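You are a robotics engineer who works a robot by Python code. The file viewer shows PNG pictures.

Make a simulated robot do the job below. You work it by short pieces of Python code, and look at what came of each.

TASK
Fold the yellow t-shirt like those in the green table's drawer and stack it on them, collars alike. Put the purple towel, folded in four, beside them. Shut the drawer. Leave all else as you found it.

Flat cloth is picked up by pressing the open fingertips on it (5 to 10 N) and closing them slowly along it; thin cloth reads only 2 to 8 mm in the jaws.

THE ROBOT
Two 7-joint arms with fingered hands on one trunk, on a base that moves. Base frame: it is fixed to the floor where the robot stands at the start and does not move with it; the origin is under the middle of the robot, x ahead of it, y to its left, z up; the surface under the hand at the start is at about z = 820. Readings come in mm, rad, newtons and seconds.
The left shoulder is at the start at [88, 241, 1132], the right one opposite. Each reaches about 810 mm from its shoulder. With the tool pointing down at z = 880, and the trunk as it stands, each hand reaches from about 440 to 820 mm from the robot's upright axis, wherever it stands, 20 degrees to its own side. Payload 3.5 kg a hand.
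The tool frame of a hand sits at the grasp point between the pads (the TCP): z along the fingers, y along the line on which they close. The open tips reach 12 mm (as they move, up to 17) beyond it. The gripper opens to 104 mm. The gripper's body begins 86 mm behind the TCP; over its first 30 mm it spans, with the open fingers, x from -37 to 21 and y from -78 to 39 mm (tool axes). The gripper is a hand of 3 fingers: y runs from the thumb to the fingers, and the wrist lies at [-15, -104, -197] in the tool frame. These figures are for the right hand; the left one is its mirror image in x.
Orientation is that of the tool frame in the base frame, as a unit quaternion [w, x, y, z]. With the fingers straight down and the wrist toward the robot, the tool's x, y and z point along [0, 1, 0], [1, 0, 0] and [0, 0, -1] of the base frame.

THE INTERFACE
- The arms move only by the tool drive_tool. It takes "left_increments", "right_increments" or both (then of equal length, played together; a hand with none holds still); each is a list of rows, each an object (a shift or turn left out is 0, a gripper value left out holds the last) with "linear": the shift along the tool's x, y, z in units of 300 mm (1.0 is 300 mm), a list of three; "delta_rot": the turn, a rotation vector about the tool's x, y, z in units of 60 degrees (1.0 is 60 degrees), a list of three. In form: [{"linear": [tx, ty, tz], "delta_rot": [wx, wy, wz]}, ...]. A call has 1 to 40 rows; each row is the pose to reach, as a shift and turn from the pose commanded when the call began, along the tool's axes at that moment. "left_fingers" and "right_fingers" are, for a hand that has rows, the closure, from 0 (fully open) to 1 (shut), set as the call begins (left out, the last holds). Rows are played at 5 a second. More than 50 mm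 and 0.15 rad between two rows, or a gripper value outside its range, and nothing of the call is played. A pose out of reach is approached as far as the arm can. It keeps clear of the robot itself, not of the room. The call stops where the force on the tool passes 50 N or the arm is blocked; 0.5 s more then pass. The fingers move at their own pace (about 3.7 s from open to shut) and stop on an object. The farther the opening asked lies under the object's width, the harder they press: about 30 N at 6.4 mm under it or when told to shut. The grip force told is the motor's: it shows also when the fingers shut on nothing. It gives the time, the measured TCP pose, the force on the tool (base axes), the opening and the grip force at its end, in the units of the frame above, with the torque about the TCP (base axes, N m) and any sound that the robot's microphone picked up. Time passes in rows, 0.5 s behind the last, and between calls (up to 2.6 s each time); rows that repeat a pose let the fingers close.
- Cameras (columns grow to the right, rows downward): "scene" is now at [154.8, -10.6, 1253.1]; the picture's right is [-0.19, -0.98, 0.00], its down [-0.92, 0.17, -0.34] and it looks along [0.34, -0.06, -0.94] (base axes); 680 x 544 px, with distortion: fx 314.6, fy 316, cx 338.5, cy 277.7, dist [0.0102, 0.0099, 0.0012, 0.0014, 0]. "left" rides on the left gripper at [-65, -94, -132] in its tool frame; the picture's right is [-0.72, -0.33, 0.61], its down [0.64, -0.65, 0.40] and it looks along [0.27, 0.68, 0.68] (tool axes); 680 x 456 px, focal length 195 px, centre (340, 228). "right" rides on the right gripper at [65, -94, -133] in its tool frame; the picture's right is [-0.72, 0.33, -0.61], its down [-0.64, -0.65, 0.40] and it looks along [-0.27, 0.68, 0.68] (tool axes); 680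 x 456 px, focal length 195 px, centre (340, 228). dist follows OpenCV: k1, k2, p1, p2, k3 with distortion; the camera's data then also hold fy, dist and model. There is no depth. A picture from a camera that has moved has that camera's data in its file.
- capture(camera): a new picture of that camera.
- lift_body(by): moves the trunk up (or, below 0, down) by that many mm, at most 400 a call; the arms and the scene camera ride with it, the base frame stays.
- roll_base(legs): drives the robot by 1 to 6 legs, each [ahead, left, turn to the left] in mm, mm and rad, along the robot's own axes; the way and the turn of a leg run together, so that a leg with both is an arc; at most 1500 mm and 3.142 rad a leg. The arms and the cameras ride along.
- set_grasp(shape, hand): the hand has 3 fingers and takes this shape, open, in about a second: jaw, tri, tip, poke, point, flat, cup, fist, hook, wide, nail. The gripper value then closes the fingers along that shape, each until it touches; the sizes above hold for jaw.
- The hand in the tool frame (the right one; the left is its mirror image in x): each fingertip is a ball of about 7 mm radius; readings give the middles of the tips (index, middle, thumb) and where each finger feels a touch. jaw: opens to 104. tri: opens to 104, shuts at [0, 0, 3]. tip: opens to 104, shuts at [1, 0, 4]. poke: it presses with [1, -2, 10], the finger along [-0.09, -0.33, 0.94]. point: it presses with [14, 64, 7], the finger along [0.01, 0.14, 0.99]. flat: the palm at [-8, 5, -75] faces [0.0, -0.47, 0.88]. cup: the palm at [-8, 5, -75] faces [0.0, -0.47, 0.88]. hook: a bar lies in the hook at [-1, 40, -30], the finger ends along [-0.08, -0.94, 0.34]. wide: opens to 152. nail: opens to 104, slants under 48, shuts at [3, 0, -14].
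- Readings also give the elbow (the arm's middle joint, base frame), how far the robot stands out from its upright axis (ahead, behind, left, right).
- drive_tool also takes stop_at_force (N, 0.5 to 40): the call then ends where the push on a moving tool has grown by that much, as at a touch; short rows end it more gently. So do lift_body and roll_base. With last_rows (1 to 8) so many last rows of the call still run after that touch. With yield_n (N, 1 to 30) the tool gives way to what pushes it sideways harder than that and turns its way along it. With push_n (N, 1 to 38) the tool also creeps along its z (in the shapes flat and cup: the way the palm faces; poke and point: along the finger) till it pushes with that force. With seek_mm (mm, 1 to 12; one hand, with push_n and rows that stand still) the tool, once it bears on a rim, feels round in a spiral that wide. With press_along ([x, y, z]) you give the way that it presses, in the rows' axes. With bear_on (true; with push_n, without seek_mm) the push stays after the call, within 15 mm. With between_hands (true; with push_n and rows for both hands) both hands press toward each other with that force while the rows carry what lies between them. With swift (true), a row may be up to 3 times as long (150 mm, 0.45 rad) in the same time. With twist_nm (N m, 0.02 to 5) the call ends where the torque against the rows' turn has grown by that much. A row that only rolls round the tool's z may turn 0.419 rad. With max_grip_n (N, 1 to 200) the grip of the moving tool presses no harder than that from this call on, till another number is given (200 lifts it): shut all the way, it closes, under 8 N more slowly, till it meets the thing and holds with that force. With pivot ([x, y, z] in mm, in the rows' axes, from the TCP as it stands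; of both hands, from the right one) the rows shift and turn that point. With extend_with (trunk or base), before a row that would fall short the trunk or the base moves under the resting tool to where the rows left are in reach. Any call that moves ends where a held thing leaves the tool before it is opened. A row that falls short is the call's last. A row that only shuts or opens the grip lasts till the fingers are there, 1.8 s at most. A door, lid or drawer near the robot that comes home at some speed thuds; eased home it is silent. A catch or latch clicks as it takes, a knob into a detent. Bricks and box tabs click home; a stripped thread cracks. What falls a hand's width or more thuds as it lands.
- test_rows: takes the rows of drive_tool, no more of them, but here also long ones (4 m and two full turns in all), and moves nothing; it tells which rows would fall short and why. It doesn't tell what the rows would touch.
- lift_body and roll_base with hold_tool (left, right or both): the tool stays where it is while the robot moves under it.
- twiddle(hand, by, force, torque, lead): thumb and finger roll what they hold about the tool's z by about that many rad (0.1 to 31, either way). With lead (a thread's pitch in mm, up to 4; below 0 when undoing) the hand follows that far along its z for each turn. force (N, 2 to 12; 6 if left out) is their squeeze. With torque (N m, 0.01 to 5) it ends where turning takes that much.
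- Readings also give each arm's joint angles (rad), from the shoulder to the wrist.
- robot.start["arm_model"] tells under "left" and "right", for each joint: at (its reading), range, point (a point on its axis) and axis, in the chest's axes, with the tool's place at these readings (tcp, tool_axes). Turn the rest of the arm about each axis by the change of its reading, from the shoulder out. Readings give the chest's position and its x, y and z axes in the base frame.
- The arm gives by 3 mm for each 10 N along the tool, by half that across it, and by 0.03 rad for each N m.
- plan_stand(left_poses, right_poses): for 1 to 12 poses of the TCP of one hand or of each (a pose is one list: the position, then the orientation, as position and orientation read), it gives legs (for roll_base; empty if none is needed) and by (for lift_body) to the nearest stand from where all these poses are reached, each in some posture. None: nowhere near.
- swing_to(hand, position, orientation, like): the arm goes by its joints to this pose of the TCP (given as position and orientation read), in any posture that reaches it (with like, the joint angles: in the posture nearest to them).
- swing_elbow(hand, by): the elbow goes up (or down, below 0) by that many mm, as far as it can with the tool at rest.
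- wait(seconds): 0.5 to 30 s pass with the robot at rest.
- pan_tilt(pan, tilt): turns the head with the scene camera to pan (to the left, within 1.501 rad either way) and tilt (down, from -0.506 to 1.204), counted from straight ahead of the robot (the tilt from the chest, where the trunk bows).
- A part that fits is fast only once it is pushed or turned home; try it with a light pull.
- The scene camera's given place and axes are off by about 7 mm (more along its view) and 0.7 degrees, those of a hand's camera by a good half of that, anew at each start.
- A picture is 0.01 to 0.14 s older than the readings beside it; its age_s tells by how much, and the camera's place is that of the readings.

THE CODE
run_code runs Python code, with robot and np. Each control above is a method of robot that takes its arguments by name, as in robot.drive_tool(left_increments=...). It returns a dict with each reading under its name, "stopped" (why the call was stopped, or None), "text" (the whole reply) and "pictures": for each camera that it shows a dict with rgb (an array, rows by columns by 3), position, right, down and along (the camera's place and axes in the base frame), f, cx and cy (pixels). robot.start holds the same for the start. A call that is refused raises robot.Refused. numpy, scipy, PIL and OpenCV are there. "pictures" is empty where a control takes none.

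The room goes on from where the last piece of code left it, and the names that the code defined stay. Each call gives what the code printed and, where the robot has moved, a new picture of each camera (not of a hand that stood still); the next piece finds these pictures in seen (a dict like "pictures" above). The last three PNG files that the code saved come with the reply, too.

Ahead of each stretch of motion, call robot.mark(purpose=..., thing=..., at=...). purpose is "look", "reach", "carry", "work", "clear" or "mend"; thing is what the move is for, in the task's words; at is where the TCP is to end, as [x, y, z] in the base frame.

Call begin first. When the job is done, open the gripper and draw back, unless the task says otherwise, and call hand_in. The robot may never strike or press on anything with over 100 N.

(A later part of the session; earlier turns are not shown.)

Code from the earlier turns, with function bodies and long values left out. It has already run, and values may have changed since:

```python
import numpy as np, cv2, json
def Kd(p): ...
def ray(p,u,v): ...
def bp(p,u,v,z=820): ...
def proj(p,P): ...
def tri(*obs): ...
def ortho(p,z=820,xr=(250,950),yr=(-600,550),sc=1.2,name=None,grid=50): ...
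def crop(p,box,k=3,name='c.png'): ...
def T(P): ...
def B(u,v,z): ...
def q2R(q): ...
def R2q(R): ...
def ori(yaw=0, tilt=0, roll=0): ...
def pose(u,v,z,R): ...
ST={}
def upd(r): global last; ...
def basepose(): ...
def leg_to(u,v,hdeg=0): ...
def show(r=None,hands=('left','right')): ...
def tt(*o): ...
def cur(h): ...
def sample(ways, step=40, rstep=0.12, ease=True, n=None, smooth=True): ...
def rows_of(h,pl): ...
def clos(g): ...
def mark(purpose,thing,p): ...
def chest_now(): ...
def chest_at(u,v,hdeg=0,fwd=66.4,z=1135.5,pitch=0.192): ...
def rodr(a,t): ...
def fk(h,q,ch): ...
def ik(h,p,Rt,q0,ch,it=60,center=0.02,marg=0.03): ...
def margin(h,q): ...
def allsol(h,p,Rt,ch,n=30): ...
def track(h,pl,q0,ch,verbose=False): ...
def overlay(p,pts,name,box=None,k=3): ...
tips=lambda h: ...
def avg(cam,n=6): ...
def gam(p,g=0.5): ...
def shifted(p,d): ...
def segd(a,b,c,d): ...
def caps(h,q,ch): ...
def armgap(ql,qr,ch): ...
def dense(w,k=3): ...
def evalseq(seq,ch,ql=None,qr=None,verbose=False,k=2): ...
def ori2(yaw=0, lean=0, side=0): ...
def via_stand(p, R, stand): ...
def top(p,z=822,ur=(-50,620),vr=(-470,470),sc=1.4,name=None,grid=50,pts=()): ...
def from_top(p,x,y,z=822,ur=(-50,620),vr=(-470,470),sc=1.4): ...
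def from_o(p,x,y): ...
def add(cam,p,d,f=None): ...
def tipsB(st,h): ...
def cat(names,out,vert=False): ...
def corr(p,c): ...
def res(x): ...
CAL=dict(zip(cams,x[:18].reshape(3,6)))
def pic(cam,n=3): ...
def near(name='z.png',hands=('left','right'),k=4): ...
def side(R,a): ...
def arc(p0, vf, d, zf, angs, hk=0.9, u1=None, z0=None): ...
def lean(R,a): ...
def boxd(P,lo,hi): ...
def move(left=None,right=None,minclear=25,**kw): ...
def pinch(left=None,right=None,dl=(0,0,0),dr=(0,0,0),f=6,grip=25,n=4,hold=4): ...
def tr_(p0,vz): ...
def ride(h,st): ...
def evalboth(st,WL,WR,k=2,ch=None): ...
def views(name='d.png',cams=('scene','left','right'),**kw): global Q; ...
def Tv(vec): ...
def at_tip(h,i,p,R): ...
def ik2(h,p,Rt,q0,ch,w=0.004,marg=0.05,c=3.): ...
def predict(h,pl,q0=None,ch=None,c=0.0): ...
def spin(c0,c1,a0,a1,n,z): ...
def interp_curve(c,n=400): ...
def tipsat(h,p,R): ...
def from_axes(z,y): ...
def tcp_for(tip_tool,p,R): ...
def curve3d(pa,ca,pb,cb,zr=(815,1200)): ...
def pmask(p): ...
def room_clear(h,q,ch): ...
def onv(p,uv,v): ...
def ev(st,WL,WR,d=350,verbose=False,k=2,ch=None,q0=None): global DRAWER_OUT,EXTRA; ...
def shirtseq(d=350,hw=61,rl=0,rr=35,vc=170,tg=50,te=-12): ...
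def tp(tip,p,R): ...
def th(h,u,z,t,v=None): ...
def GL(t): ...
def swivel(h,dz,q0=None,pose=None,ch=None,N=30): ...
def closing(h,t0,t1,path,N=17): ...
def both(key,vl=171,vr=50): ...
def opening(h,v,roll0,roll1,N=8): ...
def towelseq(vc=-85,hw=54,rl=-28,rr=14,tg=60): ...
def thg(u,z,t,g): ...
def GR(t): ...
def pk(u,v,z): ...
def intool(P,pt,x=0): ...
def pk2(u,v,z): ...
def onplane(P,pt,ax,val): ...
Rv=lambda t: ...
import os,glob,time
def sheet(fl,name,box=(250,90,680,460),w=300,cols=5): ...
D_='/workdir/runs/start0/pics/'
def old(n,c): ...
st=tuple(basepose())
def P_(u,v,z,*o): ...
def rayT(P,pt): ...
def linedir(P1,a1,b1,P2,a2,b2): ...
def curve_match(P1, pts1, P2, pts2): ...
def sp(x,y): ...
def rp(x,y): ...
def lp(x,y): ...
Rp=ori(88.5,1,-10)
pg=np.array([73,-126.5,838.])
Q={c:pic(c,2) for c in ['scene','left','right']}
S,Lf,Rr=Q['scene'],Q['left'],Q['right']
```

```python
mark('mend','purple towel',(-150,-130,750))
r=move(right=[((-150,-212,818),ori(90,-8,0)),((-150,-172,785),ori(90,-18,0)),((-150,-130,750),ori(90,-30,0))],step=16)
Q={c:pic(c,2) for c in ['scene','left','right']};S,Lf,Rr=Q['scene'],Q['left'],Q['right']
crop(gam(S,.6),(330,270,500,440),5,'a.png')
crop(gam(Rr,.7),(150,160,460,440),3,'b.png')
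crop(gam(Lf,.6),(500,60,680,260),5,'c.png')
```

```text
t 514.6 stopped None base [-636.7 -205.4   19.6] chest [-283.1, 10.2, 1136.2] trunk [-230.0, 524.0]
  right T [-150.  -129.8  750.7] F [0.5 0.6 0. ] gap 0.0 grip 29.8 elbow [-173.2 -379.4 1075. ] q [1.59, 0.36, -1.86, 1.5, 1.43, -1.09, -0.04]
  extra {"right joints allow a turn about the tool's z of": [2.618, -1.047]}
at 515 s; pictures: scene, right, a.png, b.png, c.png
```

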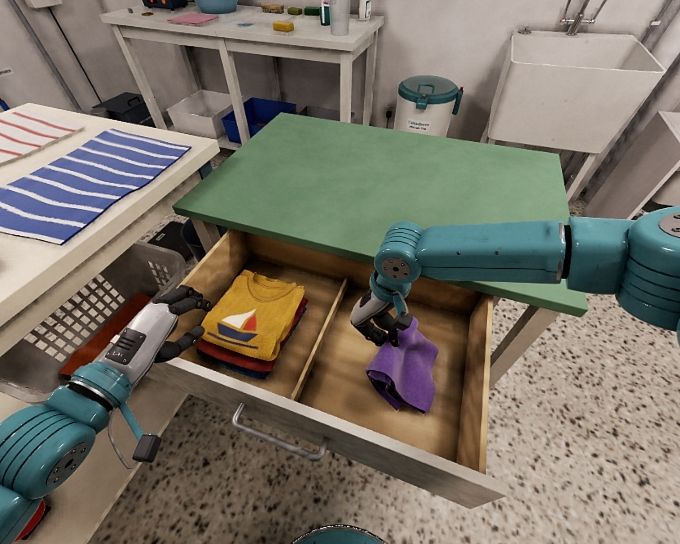

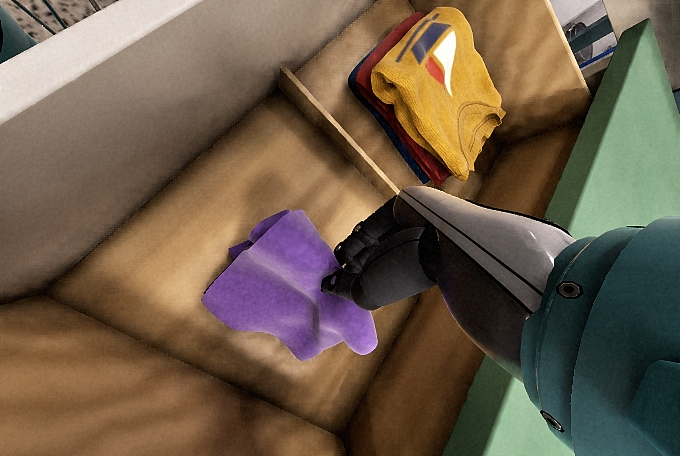

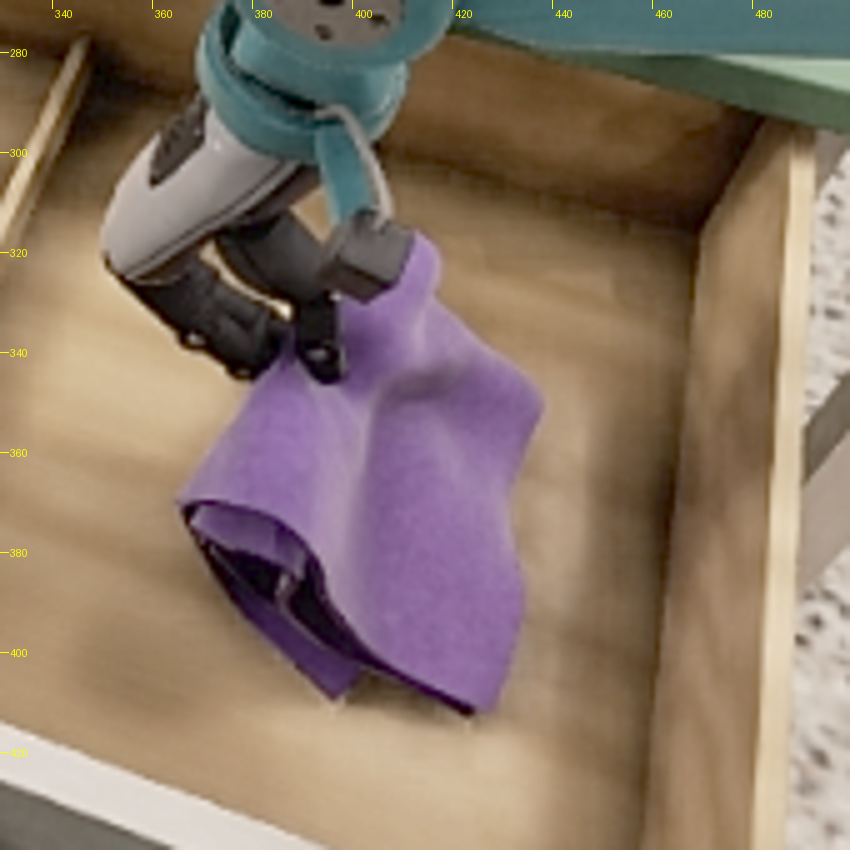

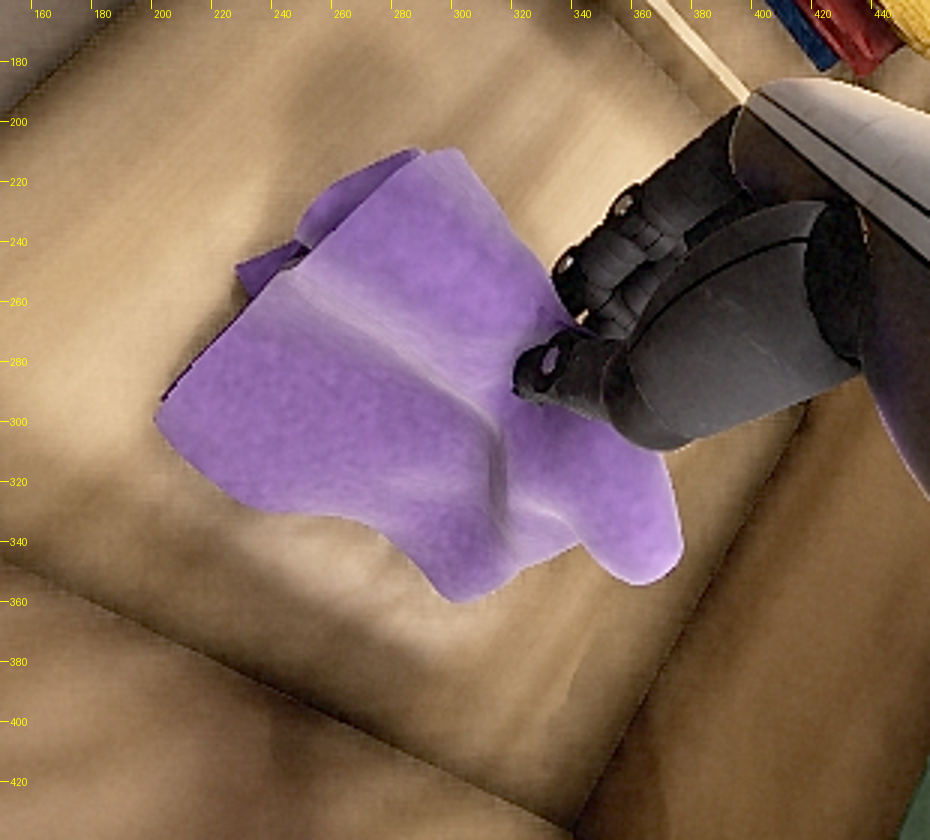

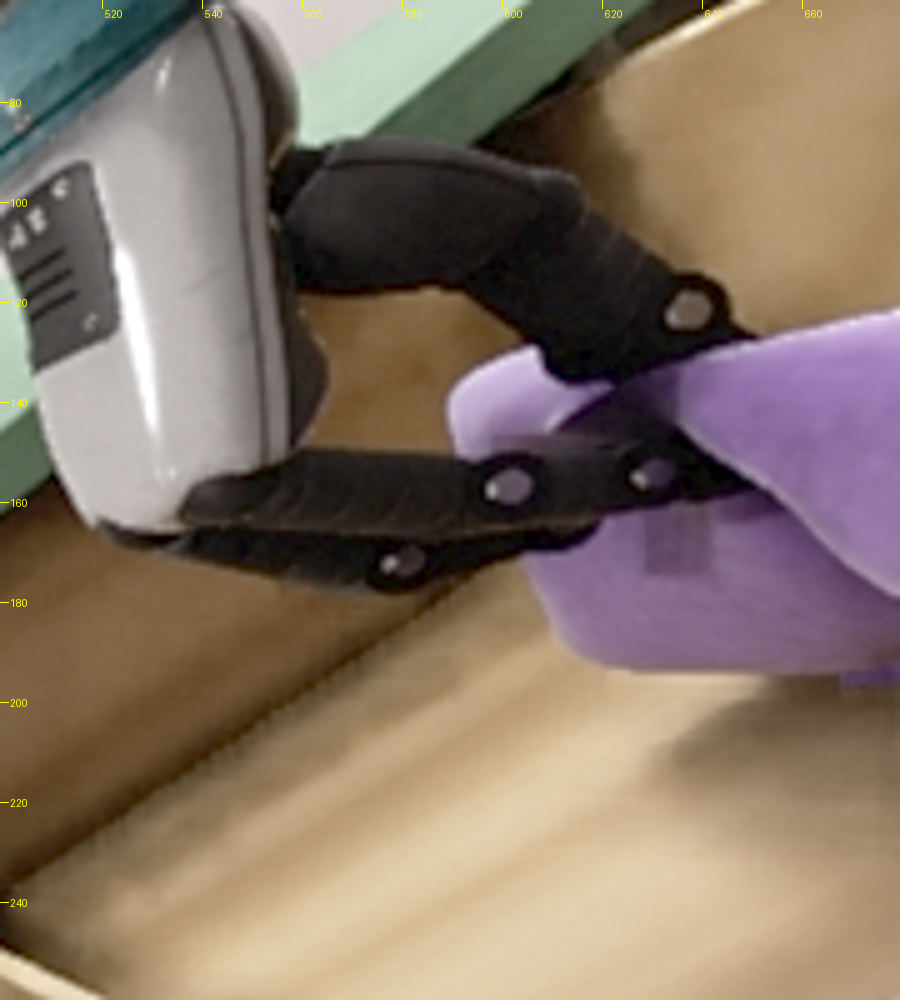

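```python
def sp(x,y): return (330+x/5-.5,270+y/5-.5)
def rp(x,y): return (150+x/3-.5,160+y/3-.5)
print('top near corner');tt((S,*sp(487,713)),(Rr,*rp(153,420)))
print('2nd near corner');tt((S,*sp(470,715)),(Rr,*rp(160,403)))
print('bottom near corner');tt((S,*sp(338,700)),(Rr,*rp(235,266)))
print('top far corner');tt((S,*sp(545,405)),(Rr,*rp(462,603)))
print('ridge near');tt((S,*sp(180,500)),(Rr,*rp(428,152)))
print('ridge far');tt((S,*sp(425,235)),(Rr,*rp(675,560)))
print(tipsat('right',*cur('right')))
crop(gam(S,.45),(355,340,445,425),11,'a.png')
top(gam(S,.6),z=664,ur=(-300,20),vr=(-310,30),sc=2.6,name='b.png')
```

```text
top near corner
[-221.6 -235.7  670.5] [1.2, 1.2]
2nd near corner
[-223.8 -230.3  668.9] [1.5, 1.5]
bottom near corner
[-235.7 -180.9  666.8] [0.1, 0.1]
top far corner
[ -80.8 -238.3  666.4] [1.4, 1.4]
ridge near
[-211.5 -109.5  733.8] [3.8, 3.8]
ridge far
[ -71.9 -167.4  749.1] [1.7, 1.7]
[array([-155.6, -128.7,  747. ]), array([-139.4, -131.8,  747.2]), array([-150.3, -144.1,  755.2])]
at 515 s; pictures: a.png, b.png
```

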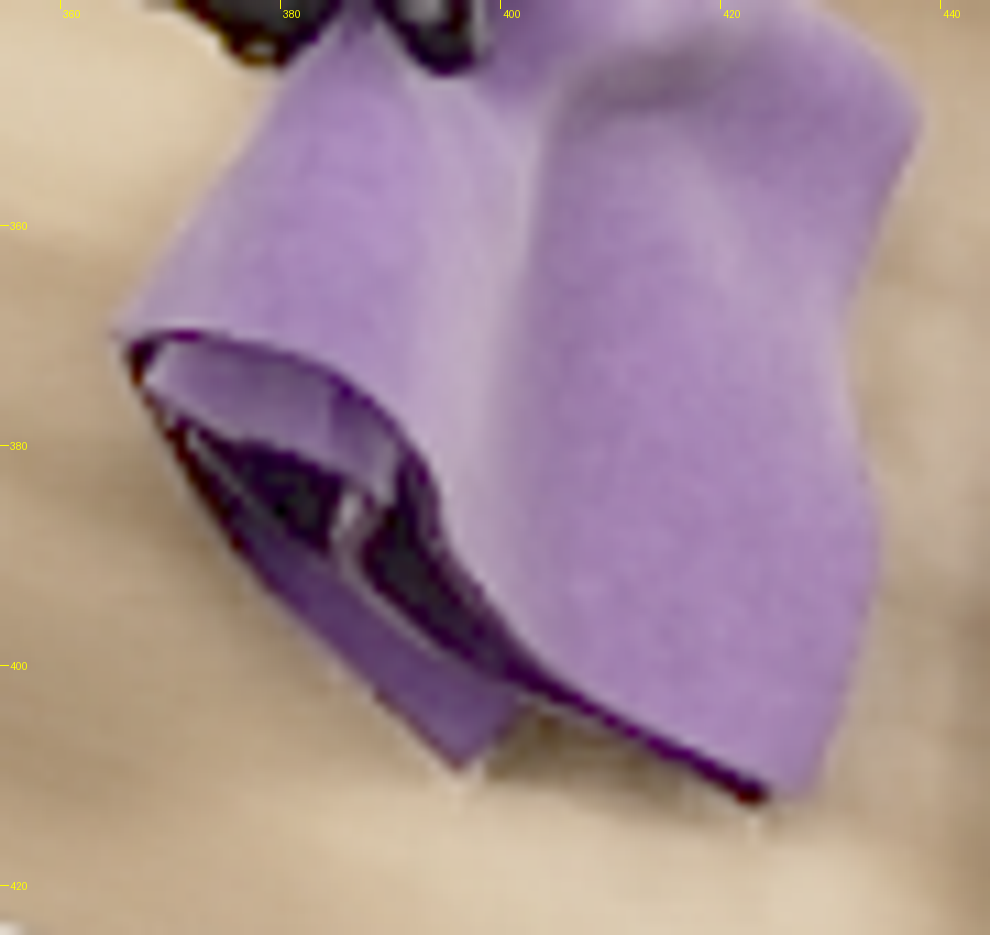

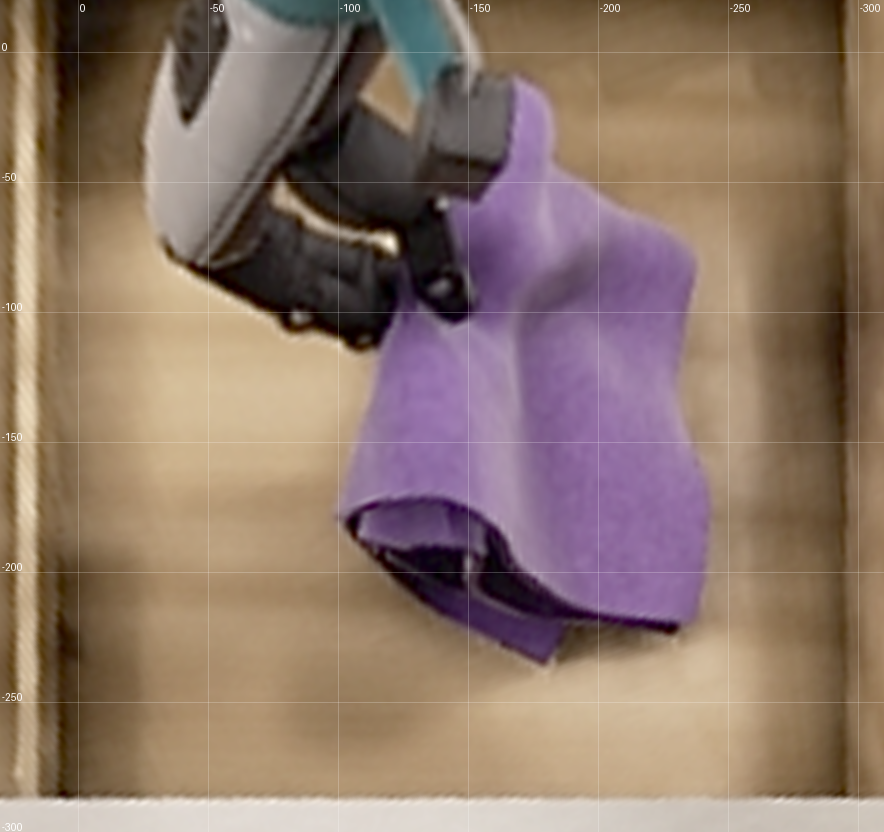

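```python
mark('mend','purple towel',(-150,-76,752))
r=move(right=[((-150,-76,752),ori(90,-32,0))],n=7,ease=False)
Q={c:pic(c,2) for c in ['scene','left','right']};S,Lf,Rr=Q['scene'],Q['left'],Q['right']
crop(gam(S,.5),(315,280,455,420),7,'a.png')
crop(gam(Rr,.7),(150,160,460,440),3,'b.png')
crop(gam(Lf,.6),(500,100,680,300),5,'c.png')
```

```text
t 516.4 stopped None base [-636.7 -205.4   19.6] chest [-283.3, 10.0, 1136.6] trunk [-230.0, 524.0]
  right T [-149.7  -76.1  751.8] F [-0.5  1.   0. ] gap 0.0 grip 30.2 elbow [-185.7 -317.6 1069. ] q [1.58, 0.15, -1.84, 1.25, 1.5, -1.14, -0.09]
  extra {"right joints allow a turn about the tool's z of": [2.094, -0.698]}
at 517 s; pictures: scene, right, a.png, b.png, c.png
```

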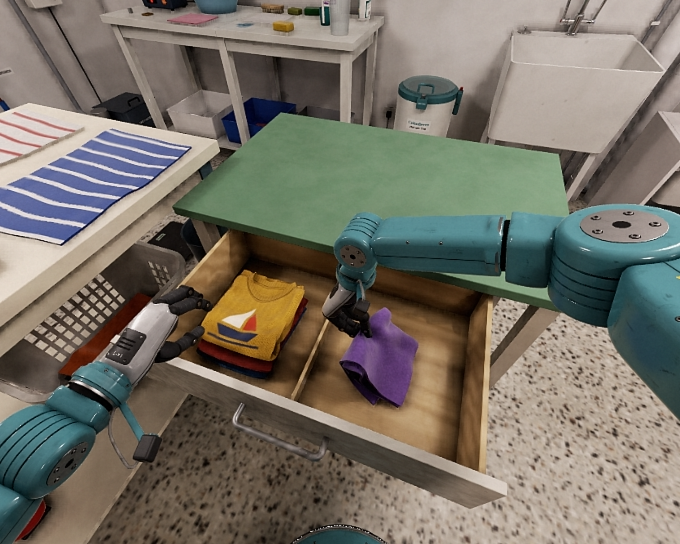

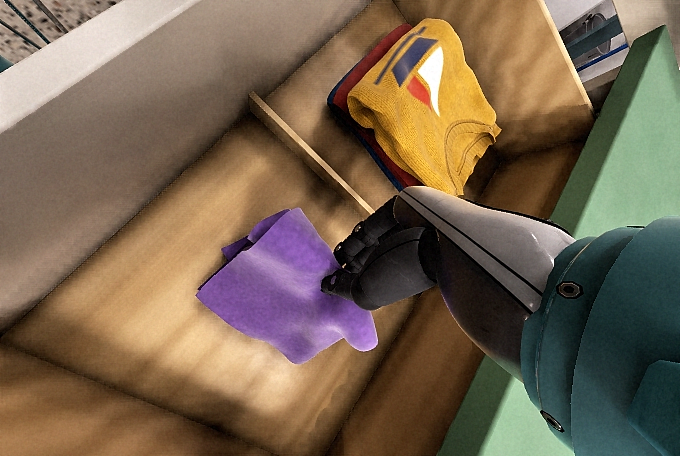

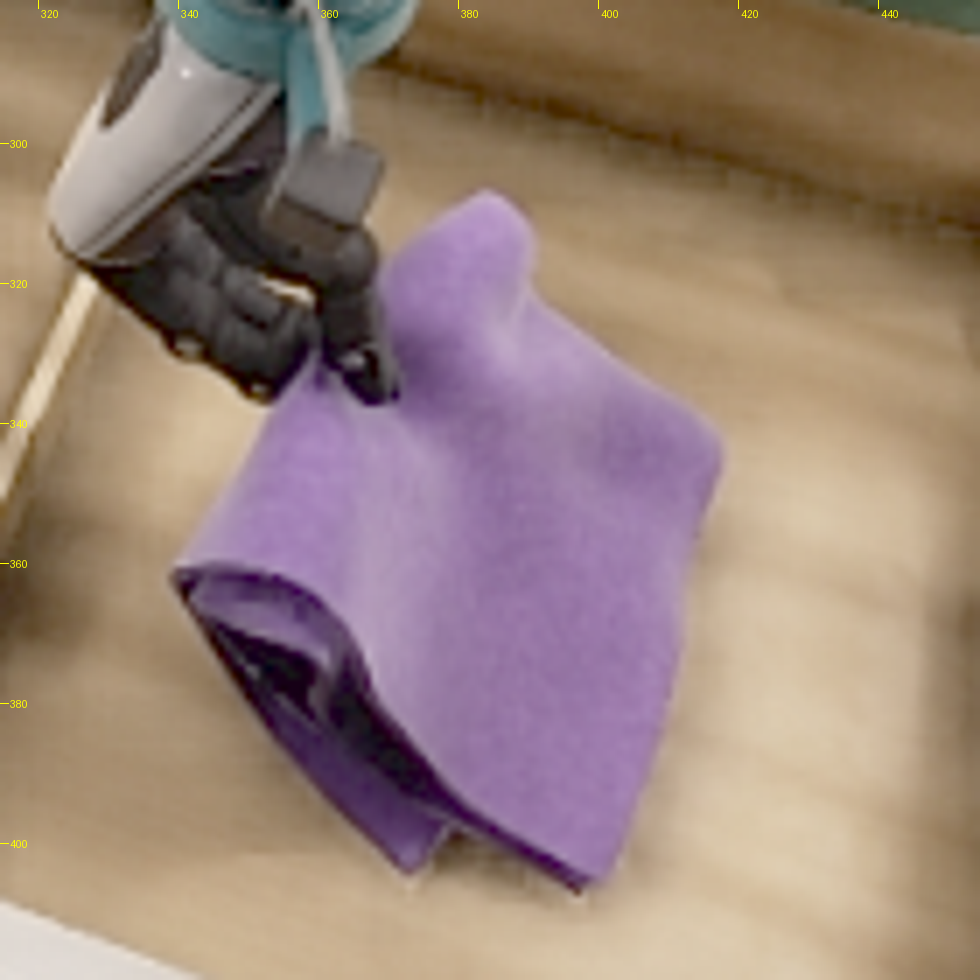

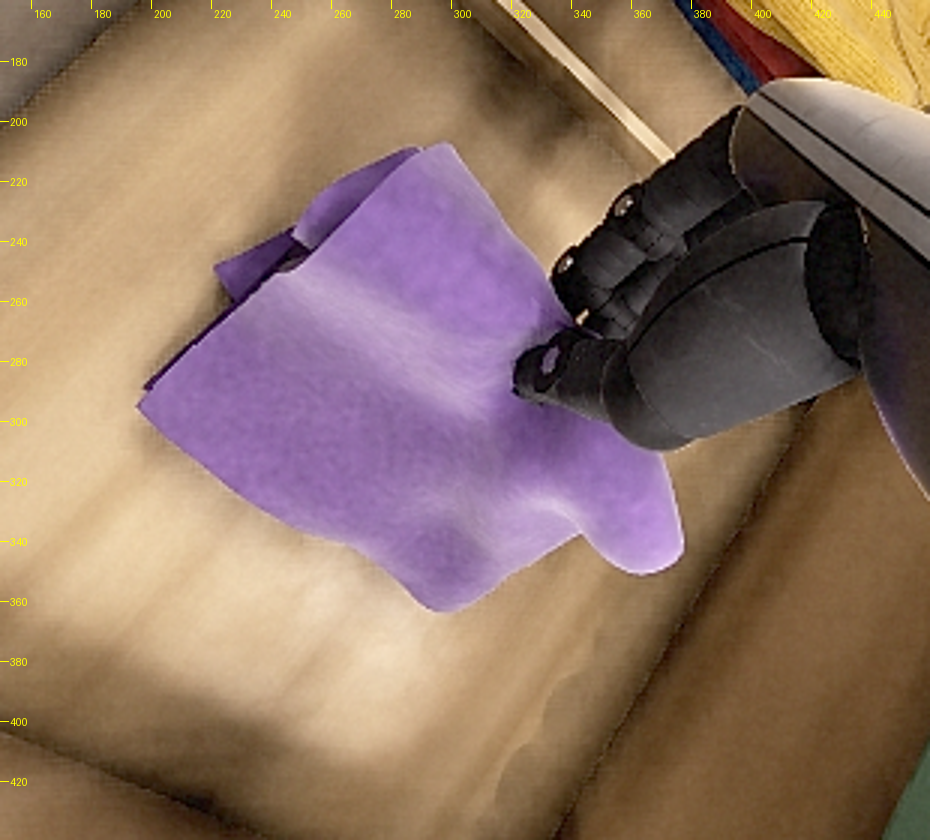

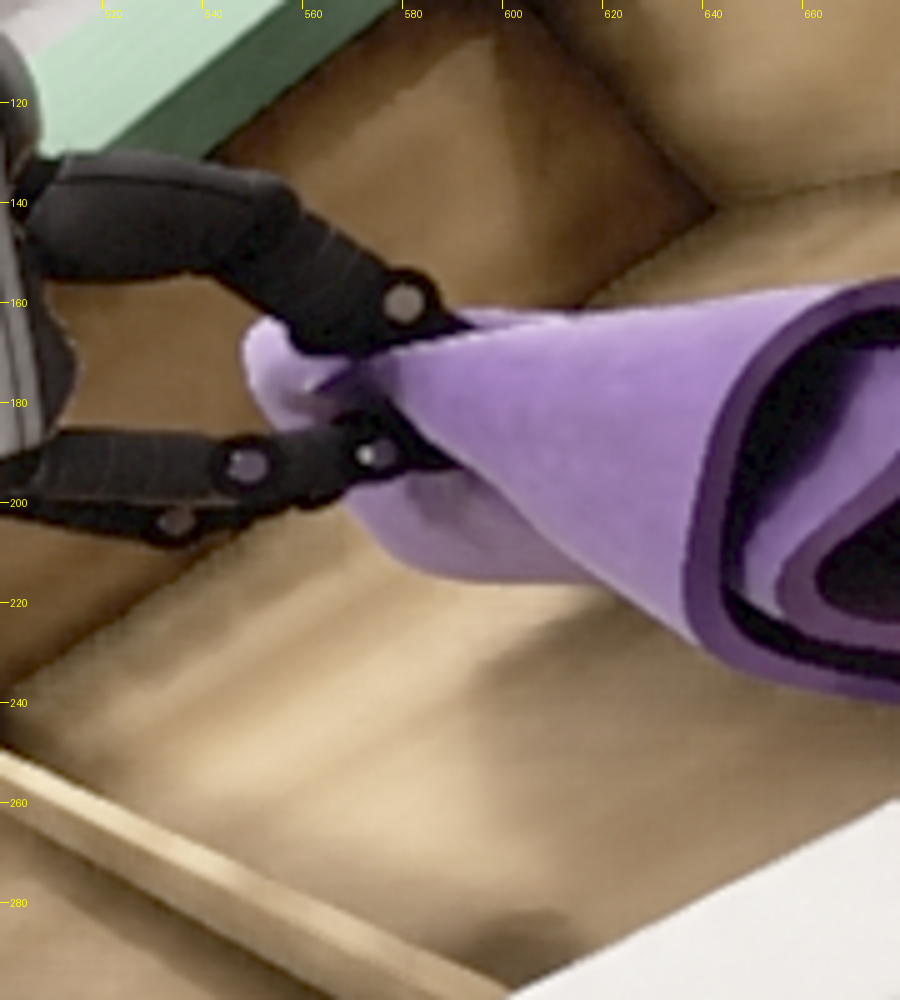

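```python
q00={h:ST[h+'_joint angles'] for h in ('left','right')}
WR=[cur('right'),P_(-150,-98,742,90,-56,0),P_(-150,-115,700,90,-56,0)]
qs=ev(st,None,WR,d=340,verbose=True,ch=chest_now(),q0=q00,k=4)
mark('mend','purple towel',(-150,-98,742))
r=move(right=[WR[1]],n=7,ease=False)
Q={c:pic(c,2) for c in ['scene','left','right']};S,Lf,Rr=Q['scene'],Q['left'],Q['right']
crop(gam(S,.5),(315,290,455,430),7,'a.png')
crop(gam(Rr,.7),(150,160,460,440),3,'b.png')
top(gam(S,.6),z=664,ur=(-300,20),vr=(-310,30),sc=2.6,name='c.png')
```

```text
(np.float64(-636.7023631654184), np.float64(-205.3589071347326), np.float64(19.559239276068283))  | r err 0 marg 0.23 clear 96 cam/front
    r [1.57, 0.15, -1.83, 1.25, 1.49, -1.15, -0.1] 0 [-185.9 -319.3 1067.2] 121 wrist/green
    r [1.47, -0.17, -1.88, 0.73, 1.47, -1.51, -0.26] 0 [-235.  -233.3 1041.7] 109 wrist/green
    r [1.37, -0.16, -1.84, 0.67, 1.37, -1.46, -0.3] 0 [-242.7 -240.3 1013.7] 96 cam/front
t 518.5 stopped None base [-636.7 -205.4   19.6] chest [-283.1, 10.1, 1135.9] trunk [-230.0, 524.0]
  right T [-149.5  -98.5  742.4] F [-0.3  1.5 -0.2] gap 0.0 grip 30.7 elbow [-233.5 -234.3 1044. ] q [1.49, -0.17, -1.9, 0.74, 1.49, -1.5, -0.25]
  extra {"right joints allow a turn about the tool's z of": [1.396, -0.175]}
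at 519 s; pictures: scene, right, a.png, b.png, c.png
```

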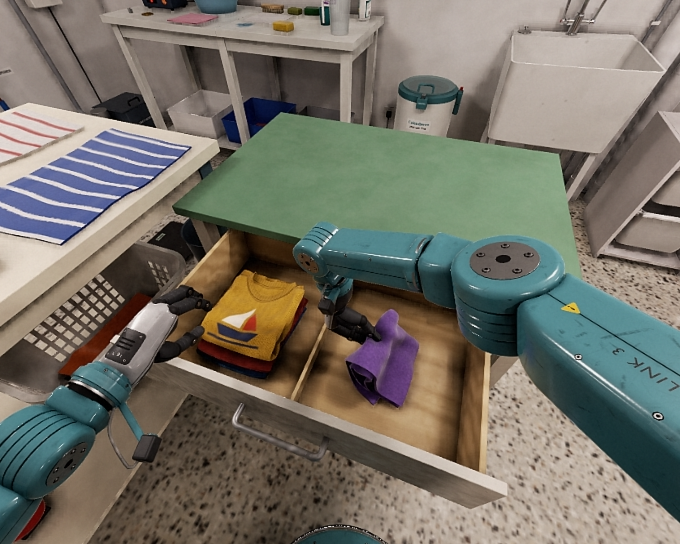

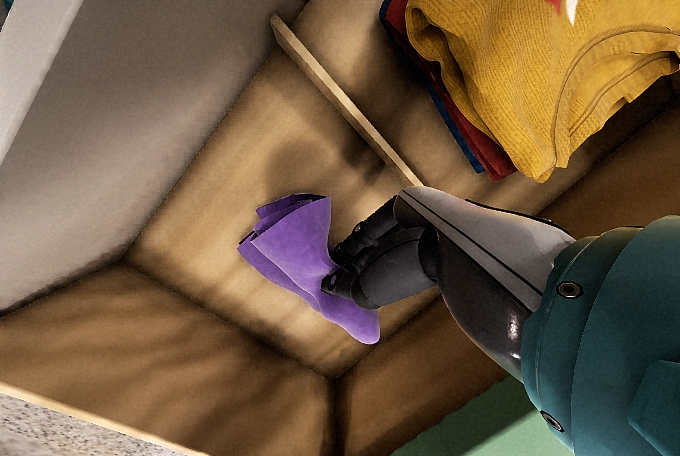

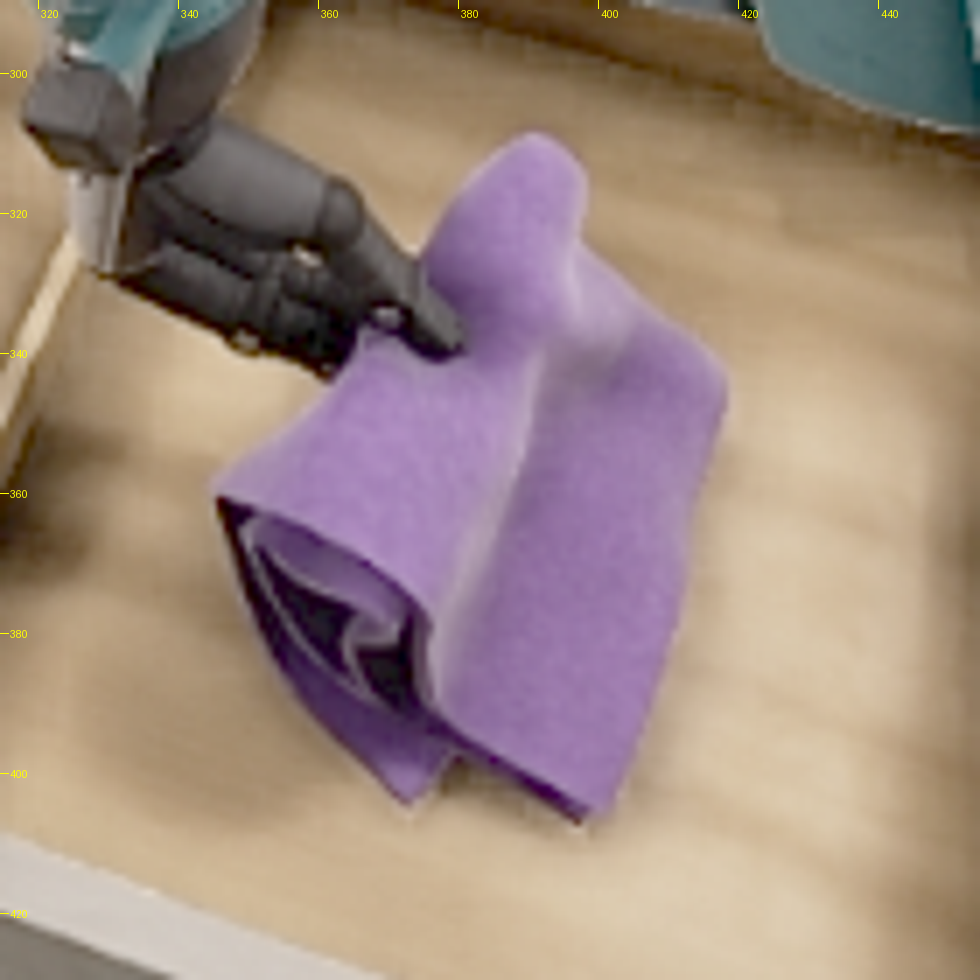

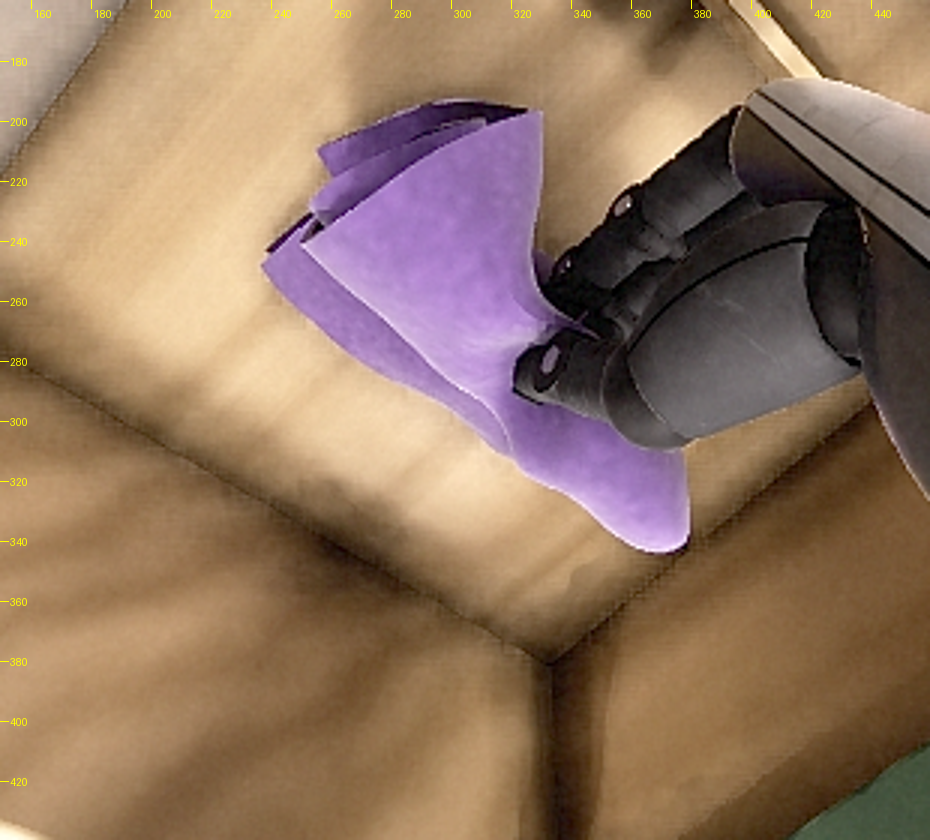

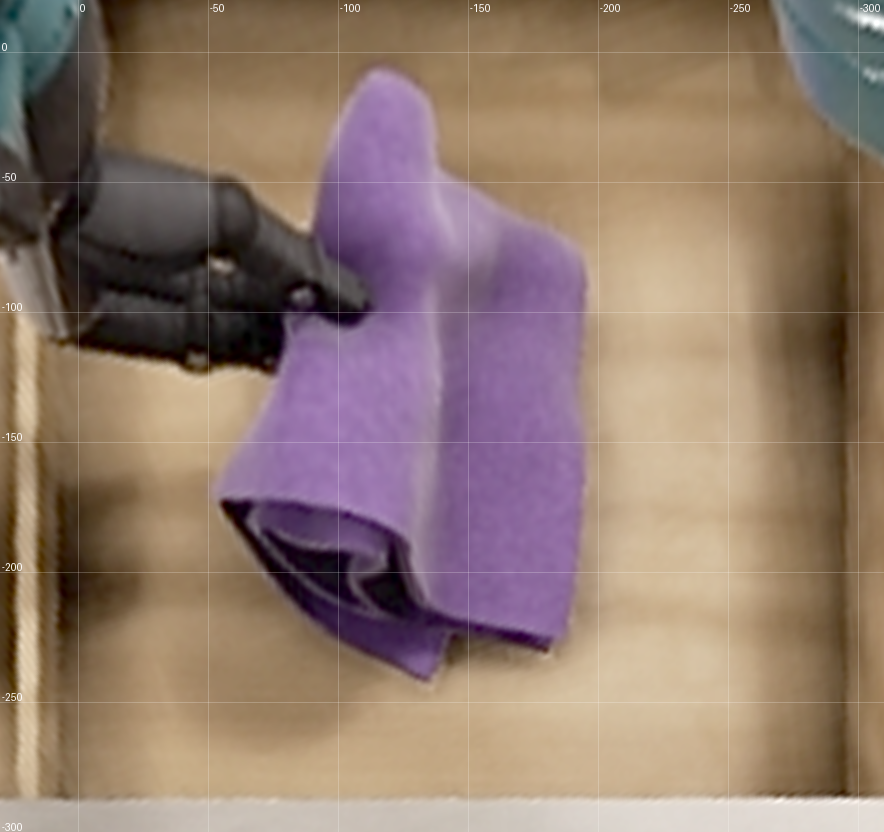

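```python
crop(gam(Lf,.5),(520,100,680,280),6,'a.png')
print(np.round(onplane(Lf,(672,196),2,662)))
q00={h:ST[h+'_joint angles'] for h in ('left','right')}
WR=[cur('right'),P_(-150,-165,815,90,-48,0),P_(-150,-255,842,90,-40,0),P_(-150,-240,812,90,-42,0),P_(-150,-200,772,90,-46,0),P_(-150,-155,728,90,-50,0),P_(-150,-130,702,90,-52,0),P_(-150,-85,700,90,-52,0)]
qs=ev(st,None,WR,d=340,verbose=True,ch=chest_now(),q0=q00,k=4)
```

```text
[-115. -156.  662.]
(np.float64(-636.7023631654184), np.float64(-205.3589071347326), np.float64(19.559239276068283))  | r err 0 marg 0.16 clear 98 cam/front
    r [1.48, -0.17, -1.88, 0.74, 1.47, -1.51, -0.25] 0 [-233.4 -234.7 1042. ] 109 wrist/green
    r [1.67, 0.28, -1.8, 1.46, 1.51, -1.5, -0.03] 0 [-172.2 -355.6 1098.9] 150 wrist/green
    r [1.74, 0.69, -1.78, 1.86, 1.49, -1.41, -0.05] 0 [-177.1 -478.3 1120.4] 170 wrist/sideR
    r [1.68, 0.6, -1.8, 1.77, 1.44, -1.4, -0.03] 0 [-172.7 -452.7 1103.5] 152 wrist/sideR
    r [1.59, 0.4, -1.83, 1.55, 1.41, -1.41, -0.03] 0 [-172.2 -392.3 1076.4] 126 wrist/green
    r [1.49, 0.16, -1.84, 1.21, 1.39, -1.42, -0.1] 0 [-191.2 -323.2 1042.6] 107 wrist/green
    r [1.41, 0.0, -1.82, 0.94, 1.36, -1.42, -0.19] 0 [-215.1 -281.5 1020.1] 99 cam/front
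    r [1.35, -0.24, -1.76, 0.54, 1.33, -1.43, -0.36] 0 [-258.1 -220.9 1012.1] 98 cam/front
at 519 s; pictures: a.png
```

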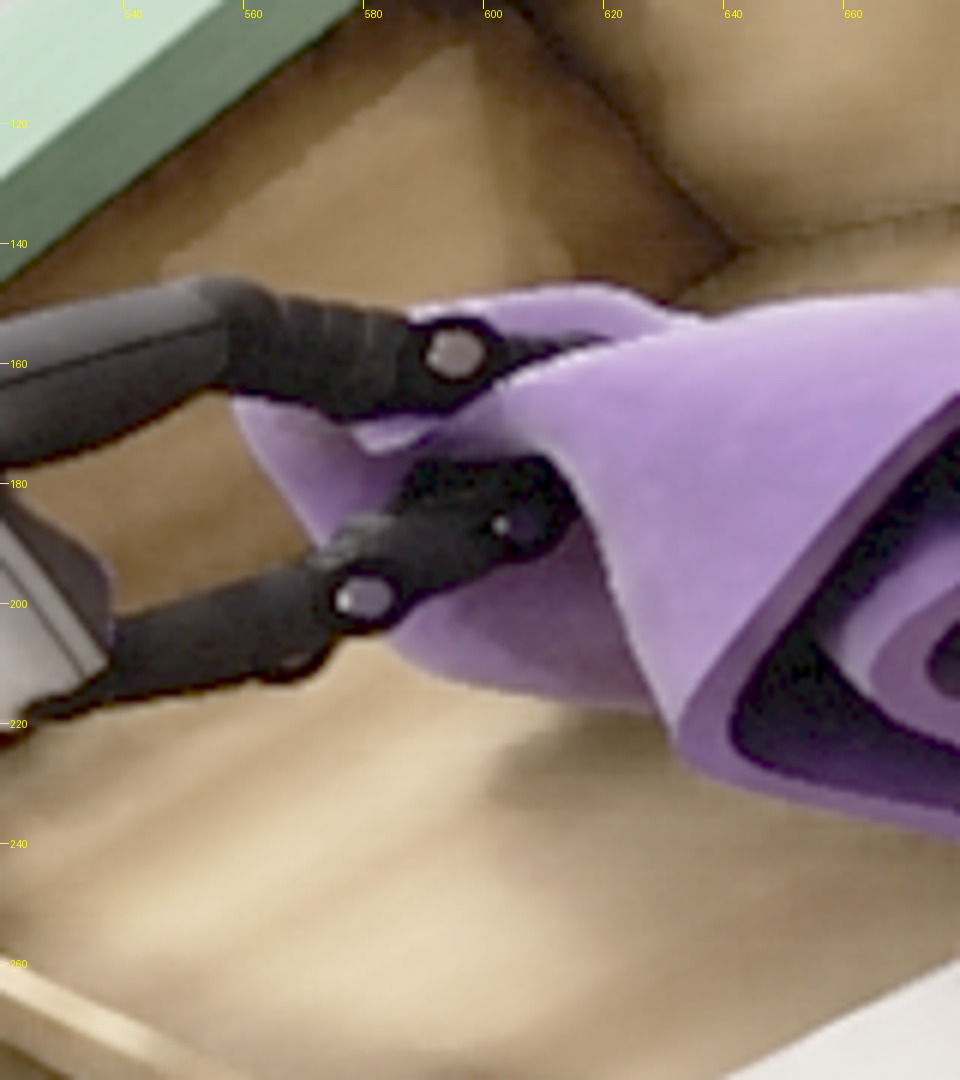

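```python
names=[os.path.basename(f) for f in sorted(glob.glob(D_+'*.png'),key=lambda f:int(os.path.basename(f).split('_')[0]))]
cand=[]
for n in names[-130:]:
    if 'right' in n:
        j=json.load(open(D_+n.replace('.png','.json')));cand.append((int(n.split('_')[0]),np.round(T(np.array(j['position']))).tolist()))
print(cand)
```

```text
[(1327, [-75.0, -310.0, 1292.0]), (1328, [-75.0, -310.0, 1292.0]), (1330, [-75.0, -310.0, 1292.0]), (1337, [101.0, -302.0, 1108.0]), (1338, [101.0, -302.0, 1108.0]), (1339, [101.0, -302.0, 1108.0]), (1346, [81.0, -307.0, 1025.0]), (1347, [81.0, -307.0, 1025.0]), (1348, [81.0, -307.0, 1025.0]), (1357, [78.0, -308.0, 1046.0]), (1358, [78.0, -308.0, 1046.0]), (1359, [78.0, -308.0, 1046.0]), (1364, [78.0, -308.0, 1045.0]), (1371, [-3.0, -347.0, 993.0]), (1372, [-3.0, -347.0, 993.0]), (1373, [-3.0, -347.0, 993.0]), (1382, [-2.0, -366.0, 948.0]), (1383, [-2.0, -366.0, 948.0]), (1384, [-2.0, -366.0, 948.0]), (1386, [-1.0, -365.0, 945.0]), (1393, [-5.0, -350.0, 1012.0]), (1394, [-5.0, -350.0, 1012.0]), (1395, [-5.0, -350.0, 1012.0]), (1406, [-18.0, -216.0, 986.0]), (1407, [-18.0, -216.0, 986.0]), (1408, [-18.0, -216.0, 986.0]), (1418, [-17.0, -221.0, 958.0]), (1419, [-17.0, -221.0, 958.0]), (1420, [-17.0, -221.0, 958.0]), (1427, [-10.0, -224.0, 1126.0]), (1428, [-10.0, -224.0, 1126.0]), (1429, [-10.0, -224.0, 1126.0]), (1436, [-216.0, -318.0, 982.0]), (1437, [-216.0, -318.0, 982.0]), (1438, [-216.0, -318.0, 982.0]), (1445, [-216.0, -145.0, 913.0]), (1446, [-216.0, -145.0, 913.0]), (1447, [-216.0, -145.0, 913.0]), (1454, [-215.0, -86.0, 915.0]), (1455, [-215.0, -86.0, 915.0]), (1456, [-215.0, -86.0, 915.0]), (1463, [-216.0, -41.0, 895.0]), (1464, [-216.0, -41.0, 895.0]), (1465, [-216.0, -41.0, 895.0])]
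at 519 s; pictures: none, as the robot has not moved
```

```python
print([n for n in names if 1421<=int(n.split('_')[0])<=1430])
def oldp(c,lo,hi):
    n=[x for x in names if lo<=int(x.split('_')[0])<=hi and c in x][-1].split('_')[0]
    return corr(old(n,c),CAL[c])
So,Lo,Ro_=oldp('scene',1421,1429),oldp('left',1421,1429),oldp('right',1421,1429)
crop(gam(So,.5),(385,150,480,270),8,'a.png');crop(gam(Lo,.5),(420,40,520,170),8,'b.png')
for s_ in [(404,235),(397,221)]: tt((So,*s_),(Lo,451,156))
print('near corners');tt((So,420,255),(Lo,500,120));tt((So,435,256),(Lo,506,114),(Ro_,205,294))
print('right lobe');tt((So,456,226),(Ro_,264,360));tt((So,463,160),(Ro_,368,355))
```

```text
['1423_scene.png', '1424_scene.png', '1425_left.png', '1426_left.png', '1427_right.png', '1428_right.png', '1429_right.png', '1429_left.png', '1429_scene.png']
[ 63.3 -89.5 850. ] [17.7, 17.7]
[ 82.3 -80.5 856.2] [1.5, 1.5]
near corners
[  -2.9 -146.6  854.1] [0.9, 0.9]
[   6.  -171.8  853.3] [3.7, 7.7, 4.2]
right lobe
[ 102.1 -203.1  859.5] [0.3, 0.3]
[ 134.7 -176.8  986.6] [0.9, 0.9]
at 519 s; pictures: a.png, b.png
```

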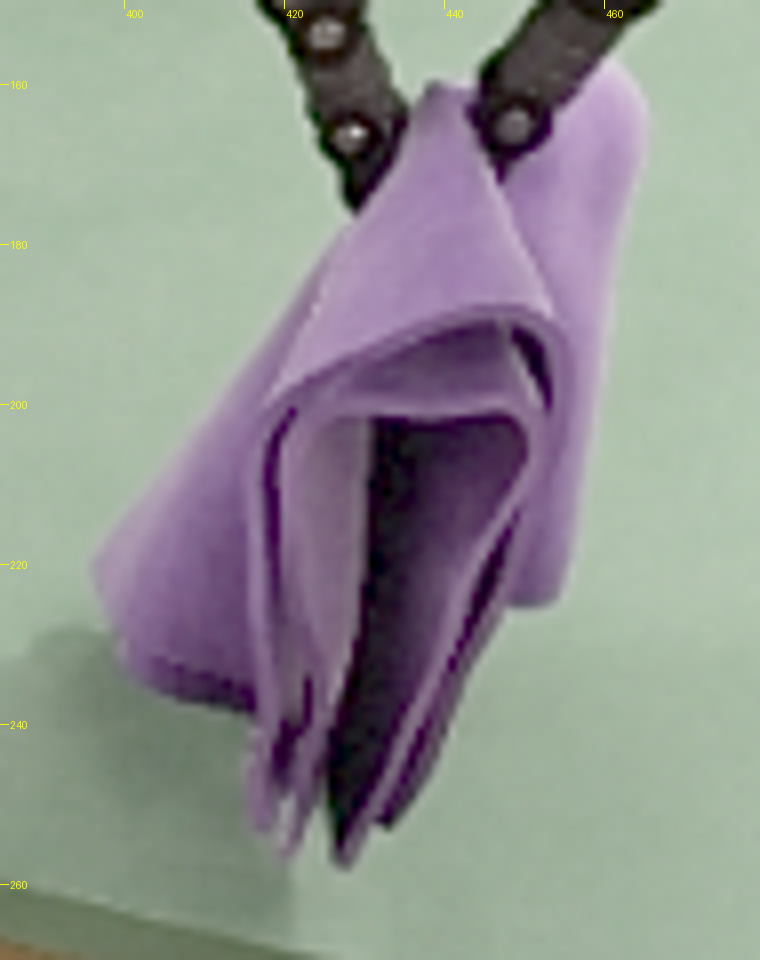

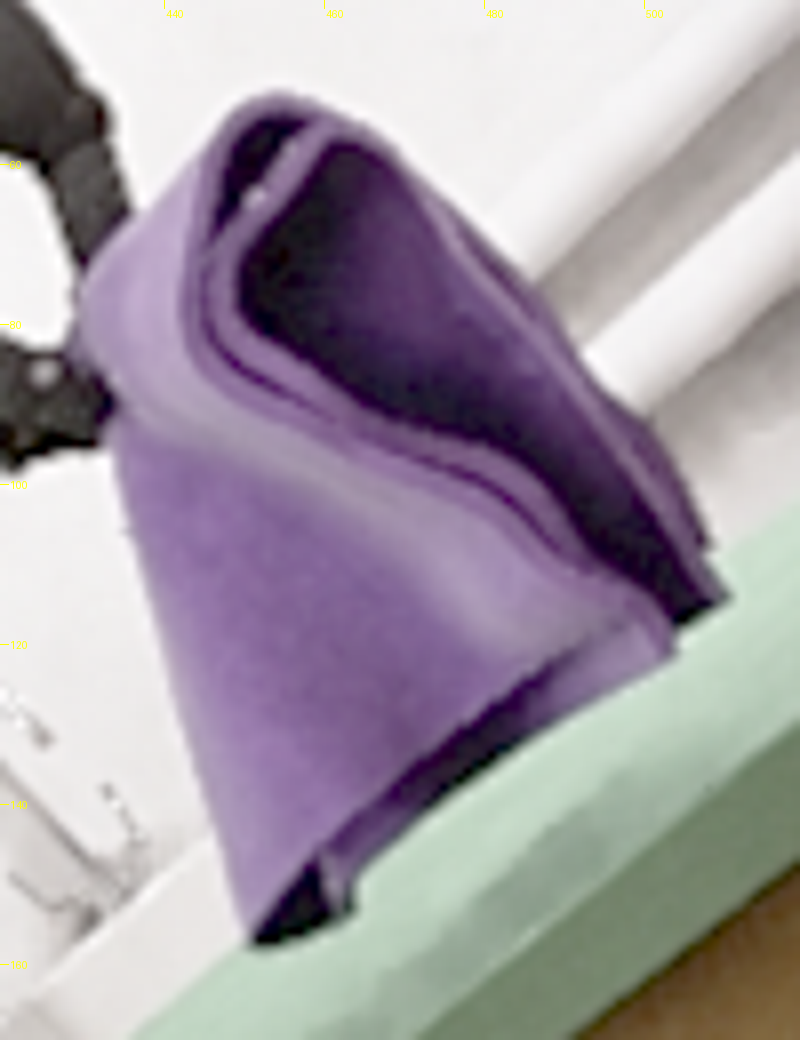

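```python
q00={h:ST[h+'_joint angles'] for h in ('left','right')}
WR=[cur('right'),P_(-150,-160,850,90,-45,0),P_(-150,-250,962,90,-35,0),P_(-150,-365,962,90,-30,0),P_(-150,-372,895,90,-32,0),P_(-150,-300,858,90,-42,0),P_(-150,-245,815,90,-52,0),P_(-150,-210,750,90,-56,0),P_(-150,-170,705,90,-54,0),P_(-150,-110,700,90,-52,0)]
qs=ev(st,None,WR,d=340,verbose=True,ch=chest_now(),q0=q00,k=4)
mark('mend','purple towel',(-150,-245,815))
r=move(right=WR[1:7],step=26)
Q={c:pic(c,2) for c in ['scene','left','right']};S,Lf,Rr=Q['scene'],Q['left'],Q['right']
crop(gam(S,.5),(400,290,560,440),6,'a.png')
crop(gam(Rr,.7),(150,160,460,440),3,'b.png')
```

```text
(np.float64(-636.7023631654184), np.float64(-205.3589071347326), np.float64(19.559239276068283))  | r err 0 marg 0.23 clear 98 cam/front
    r [1.48, -0.17, -1.88, 0.74, 1.47, -1.51, -0.25] 0 [-233.4 -234.7 1042. ] 109 wrist/green
    r [1.74, 0.32, -1.76, 1.52, 1.55, -1.51, -0.02] 0 [-169.2 -366.5 1119.1] 177 wrist/green
    r [1.97, 0.76, -1.66, 1.91, 1.73, -1.54, -0.08] 0 [-186.5 -497.5 1179.1] 278 wrist/green
    r [2.01, 1.19, -1.68, 2.09, 1.75, -1.52, -0.33] 0 [-252.5 -609.9 1163. ] 277 wrist/sideR
    r [1.87, 1.2, -1.75, 2.1, 1.59, -1.4, -0.33] 0 [-250.4 -609.9 1142.1] 210 wrist/sideR
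    r [1.79, 0.82, -1.8, 1.95, 1.5, -1.45, -0.09] 0 [-188.8 -514.2 1132.4] 170 wrist/sideR
    r [1.71, 0.48, -1.87, 1.67, 1.48, -1.51, -0.02] 0 [-168.2 -416.8 1108.8] 147 wrist/green
    r [1.57, 0.27, -1.92, 1.38, 1.43, -1.48, -0.05] 0 [-178.2 -355.2 1064.5] 111 wrist/green
    r [1.45, 0.12, -1.89, 1.12, 1.38, -1.42, -0.13] 0 [-198.3 -314.7 1029.4] 100 cam/front
    r [1.39, -0.09, -1.81, 0.79, 1.36, -1.42, -0.25] 0 [-230.  -257.  1016.3] 98 cam/front
t 524.1 stopped None base [-636.7 -205.4   19.6] chest [-283.1, 10.2, 1136.3] trunk [-230.0, 524.0]
  right T [-149.6 -245.2  814.6] F [-0.1  0.6 -0.2] gap 0.0 grip 29.5 elbow [-171.3 -422.6 1086. ] q [1.61, 0.5, -1.74, 1.66, 1.41, -1.6, -0.04]
  extra {"right joints allow a turn about the tool's z of": [2.269, -1.396]}
at 525 s; pictures: scene, right, a.png, b.png
```

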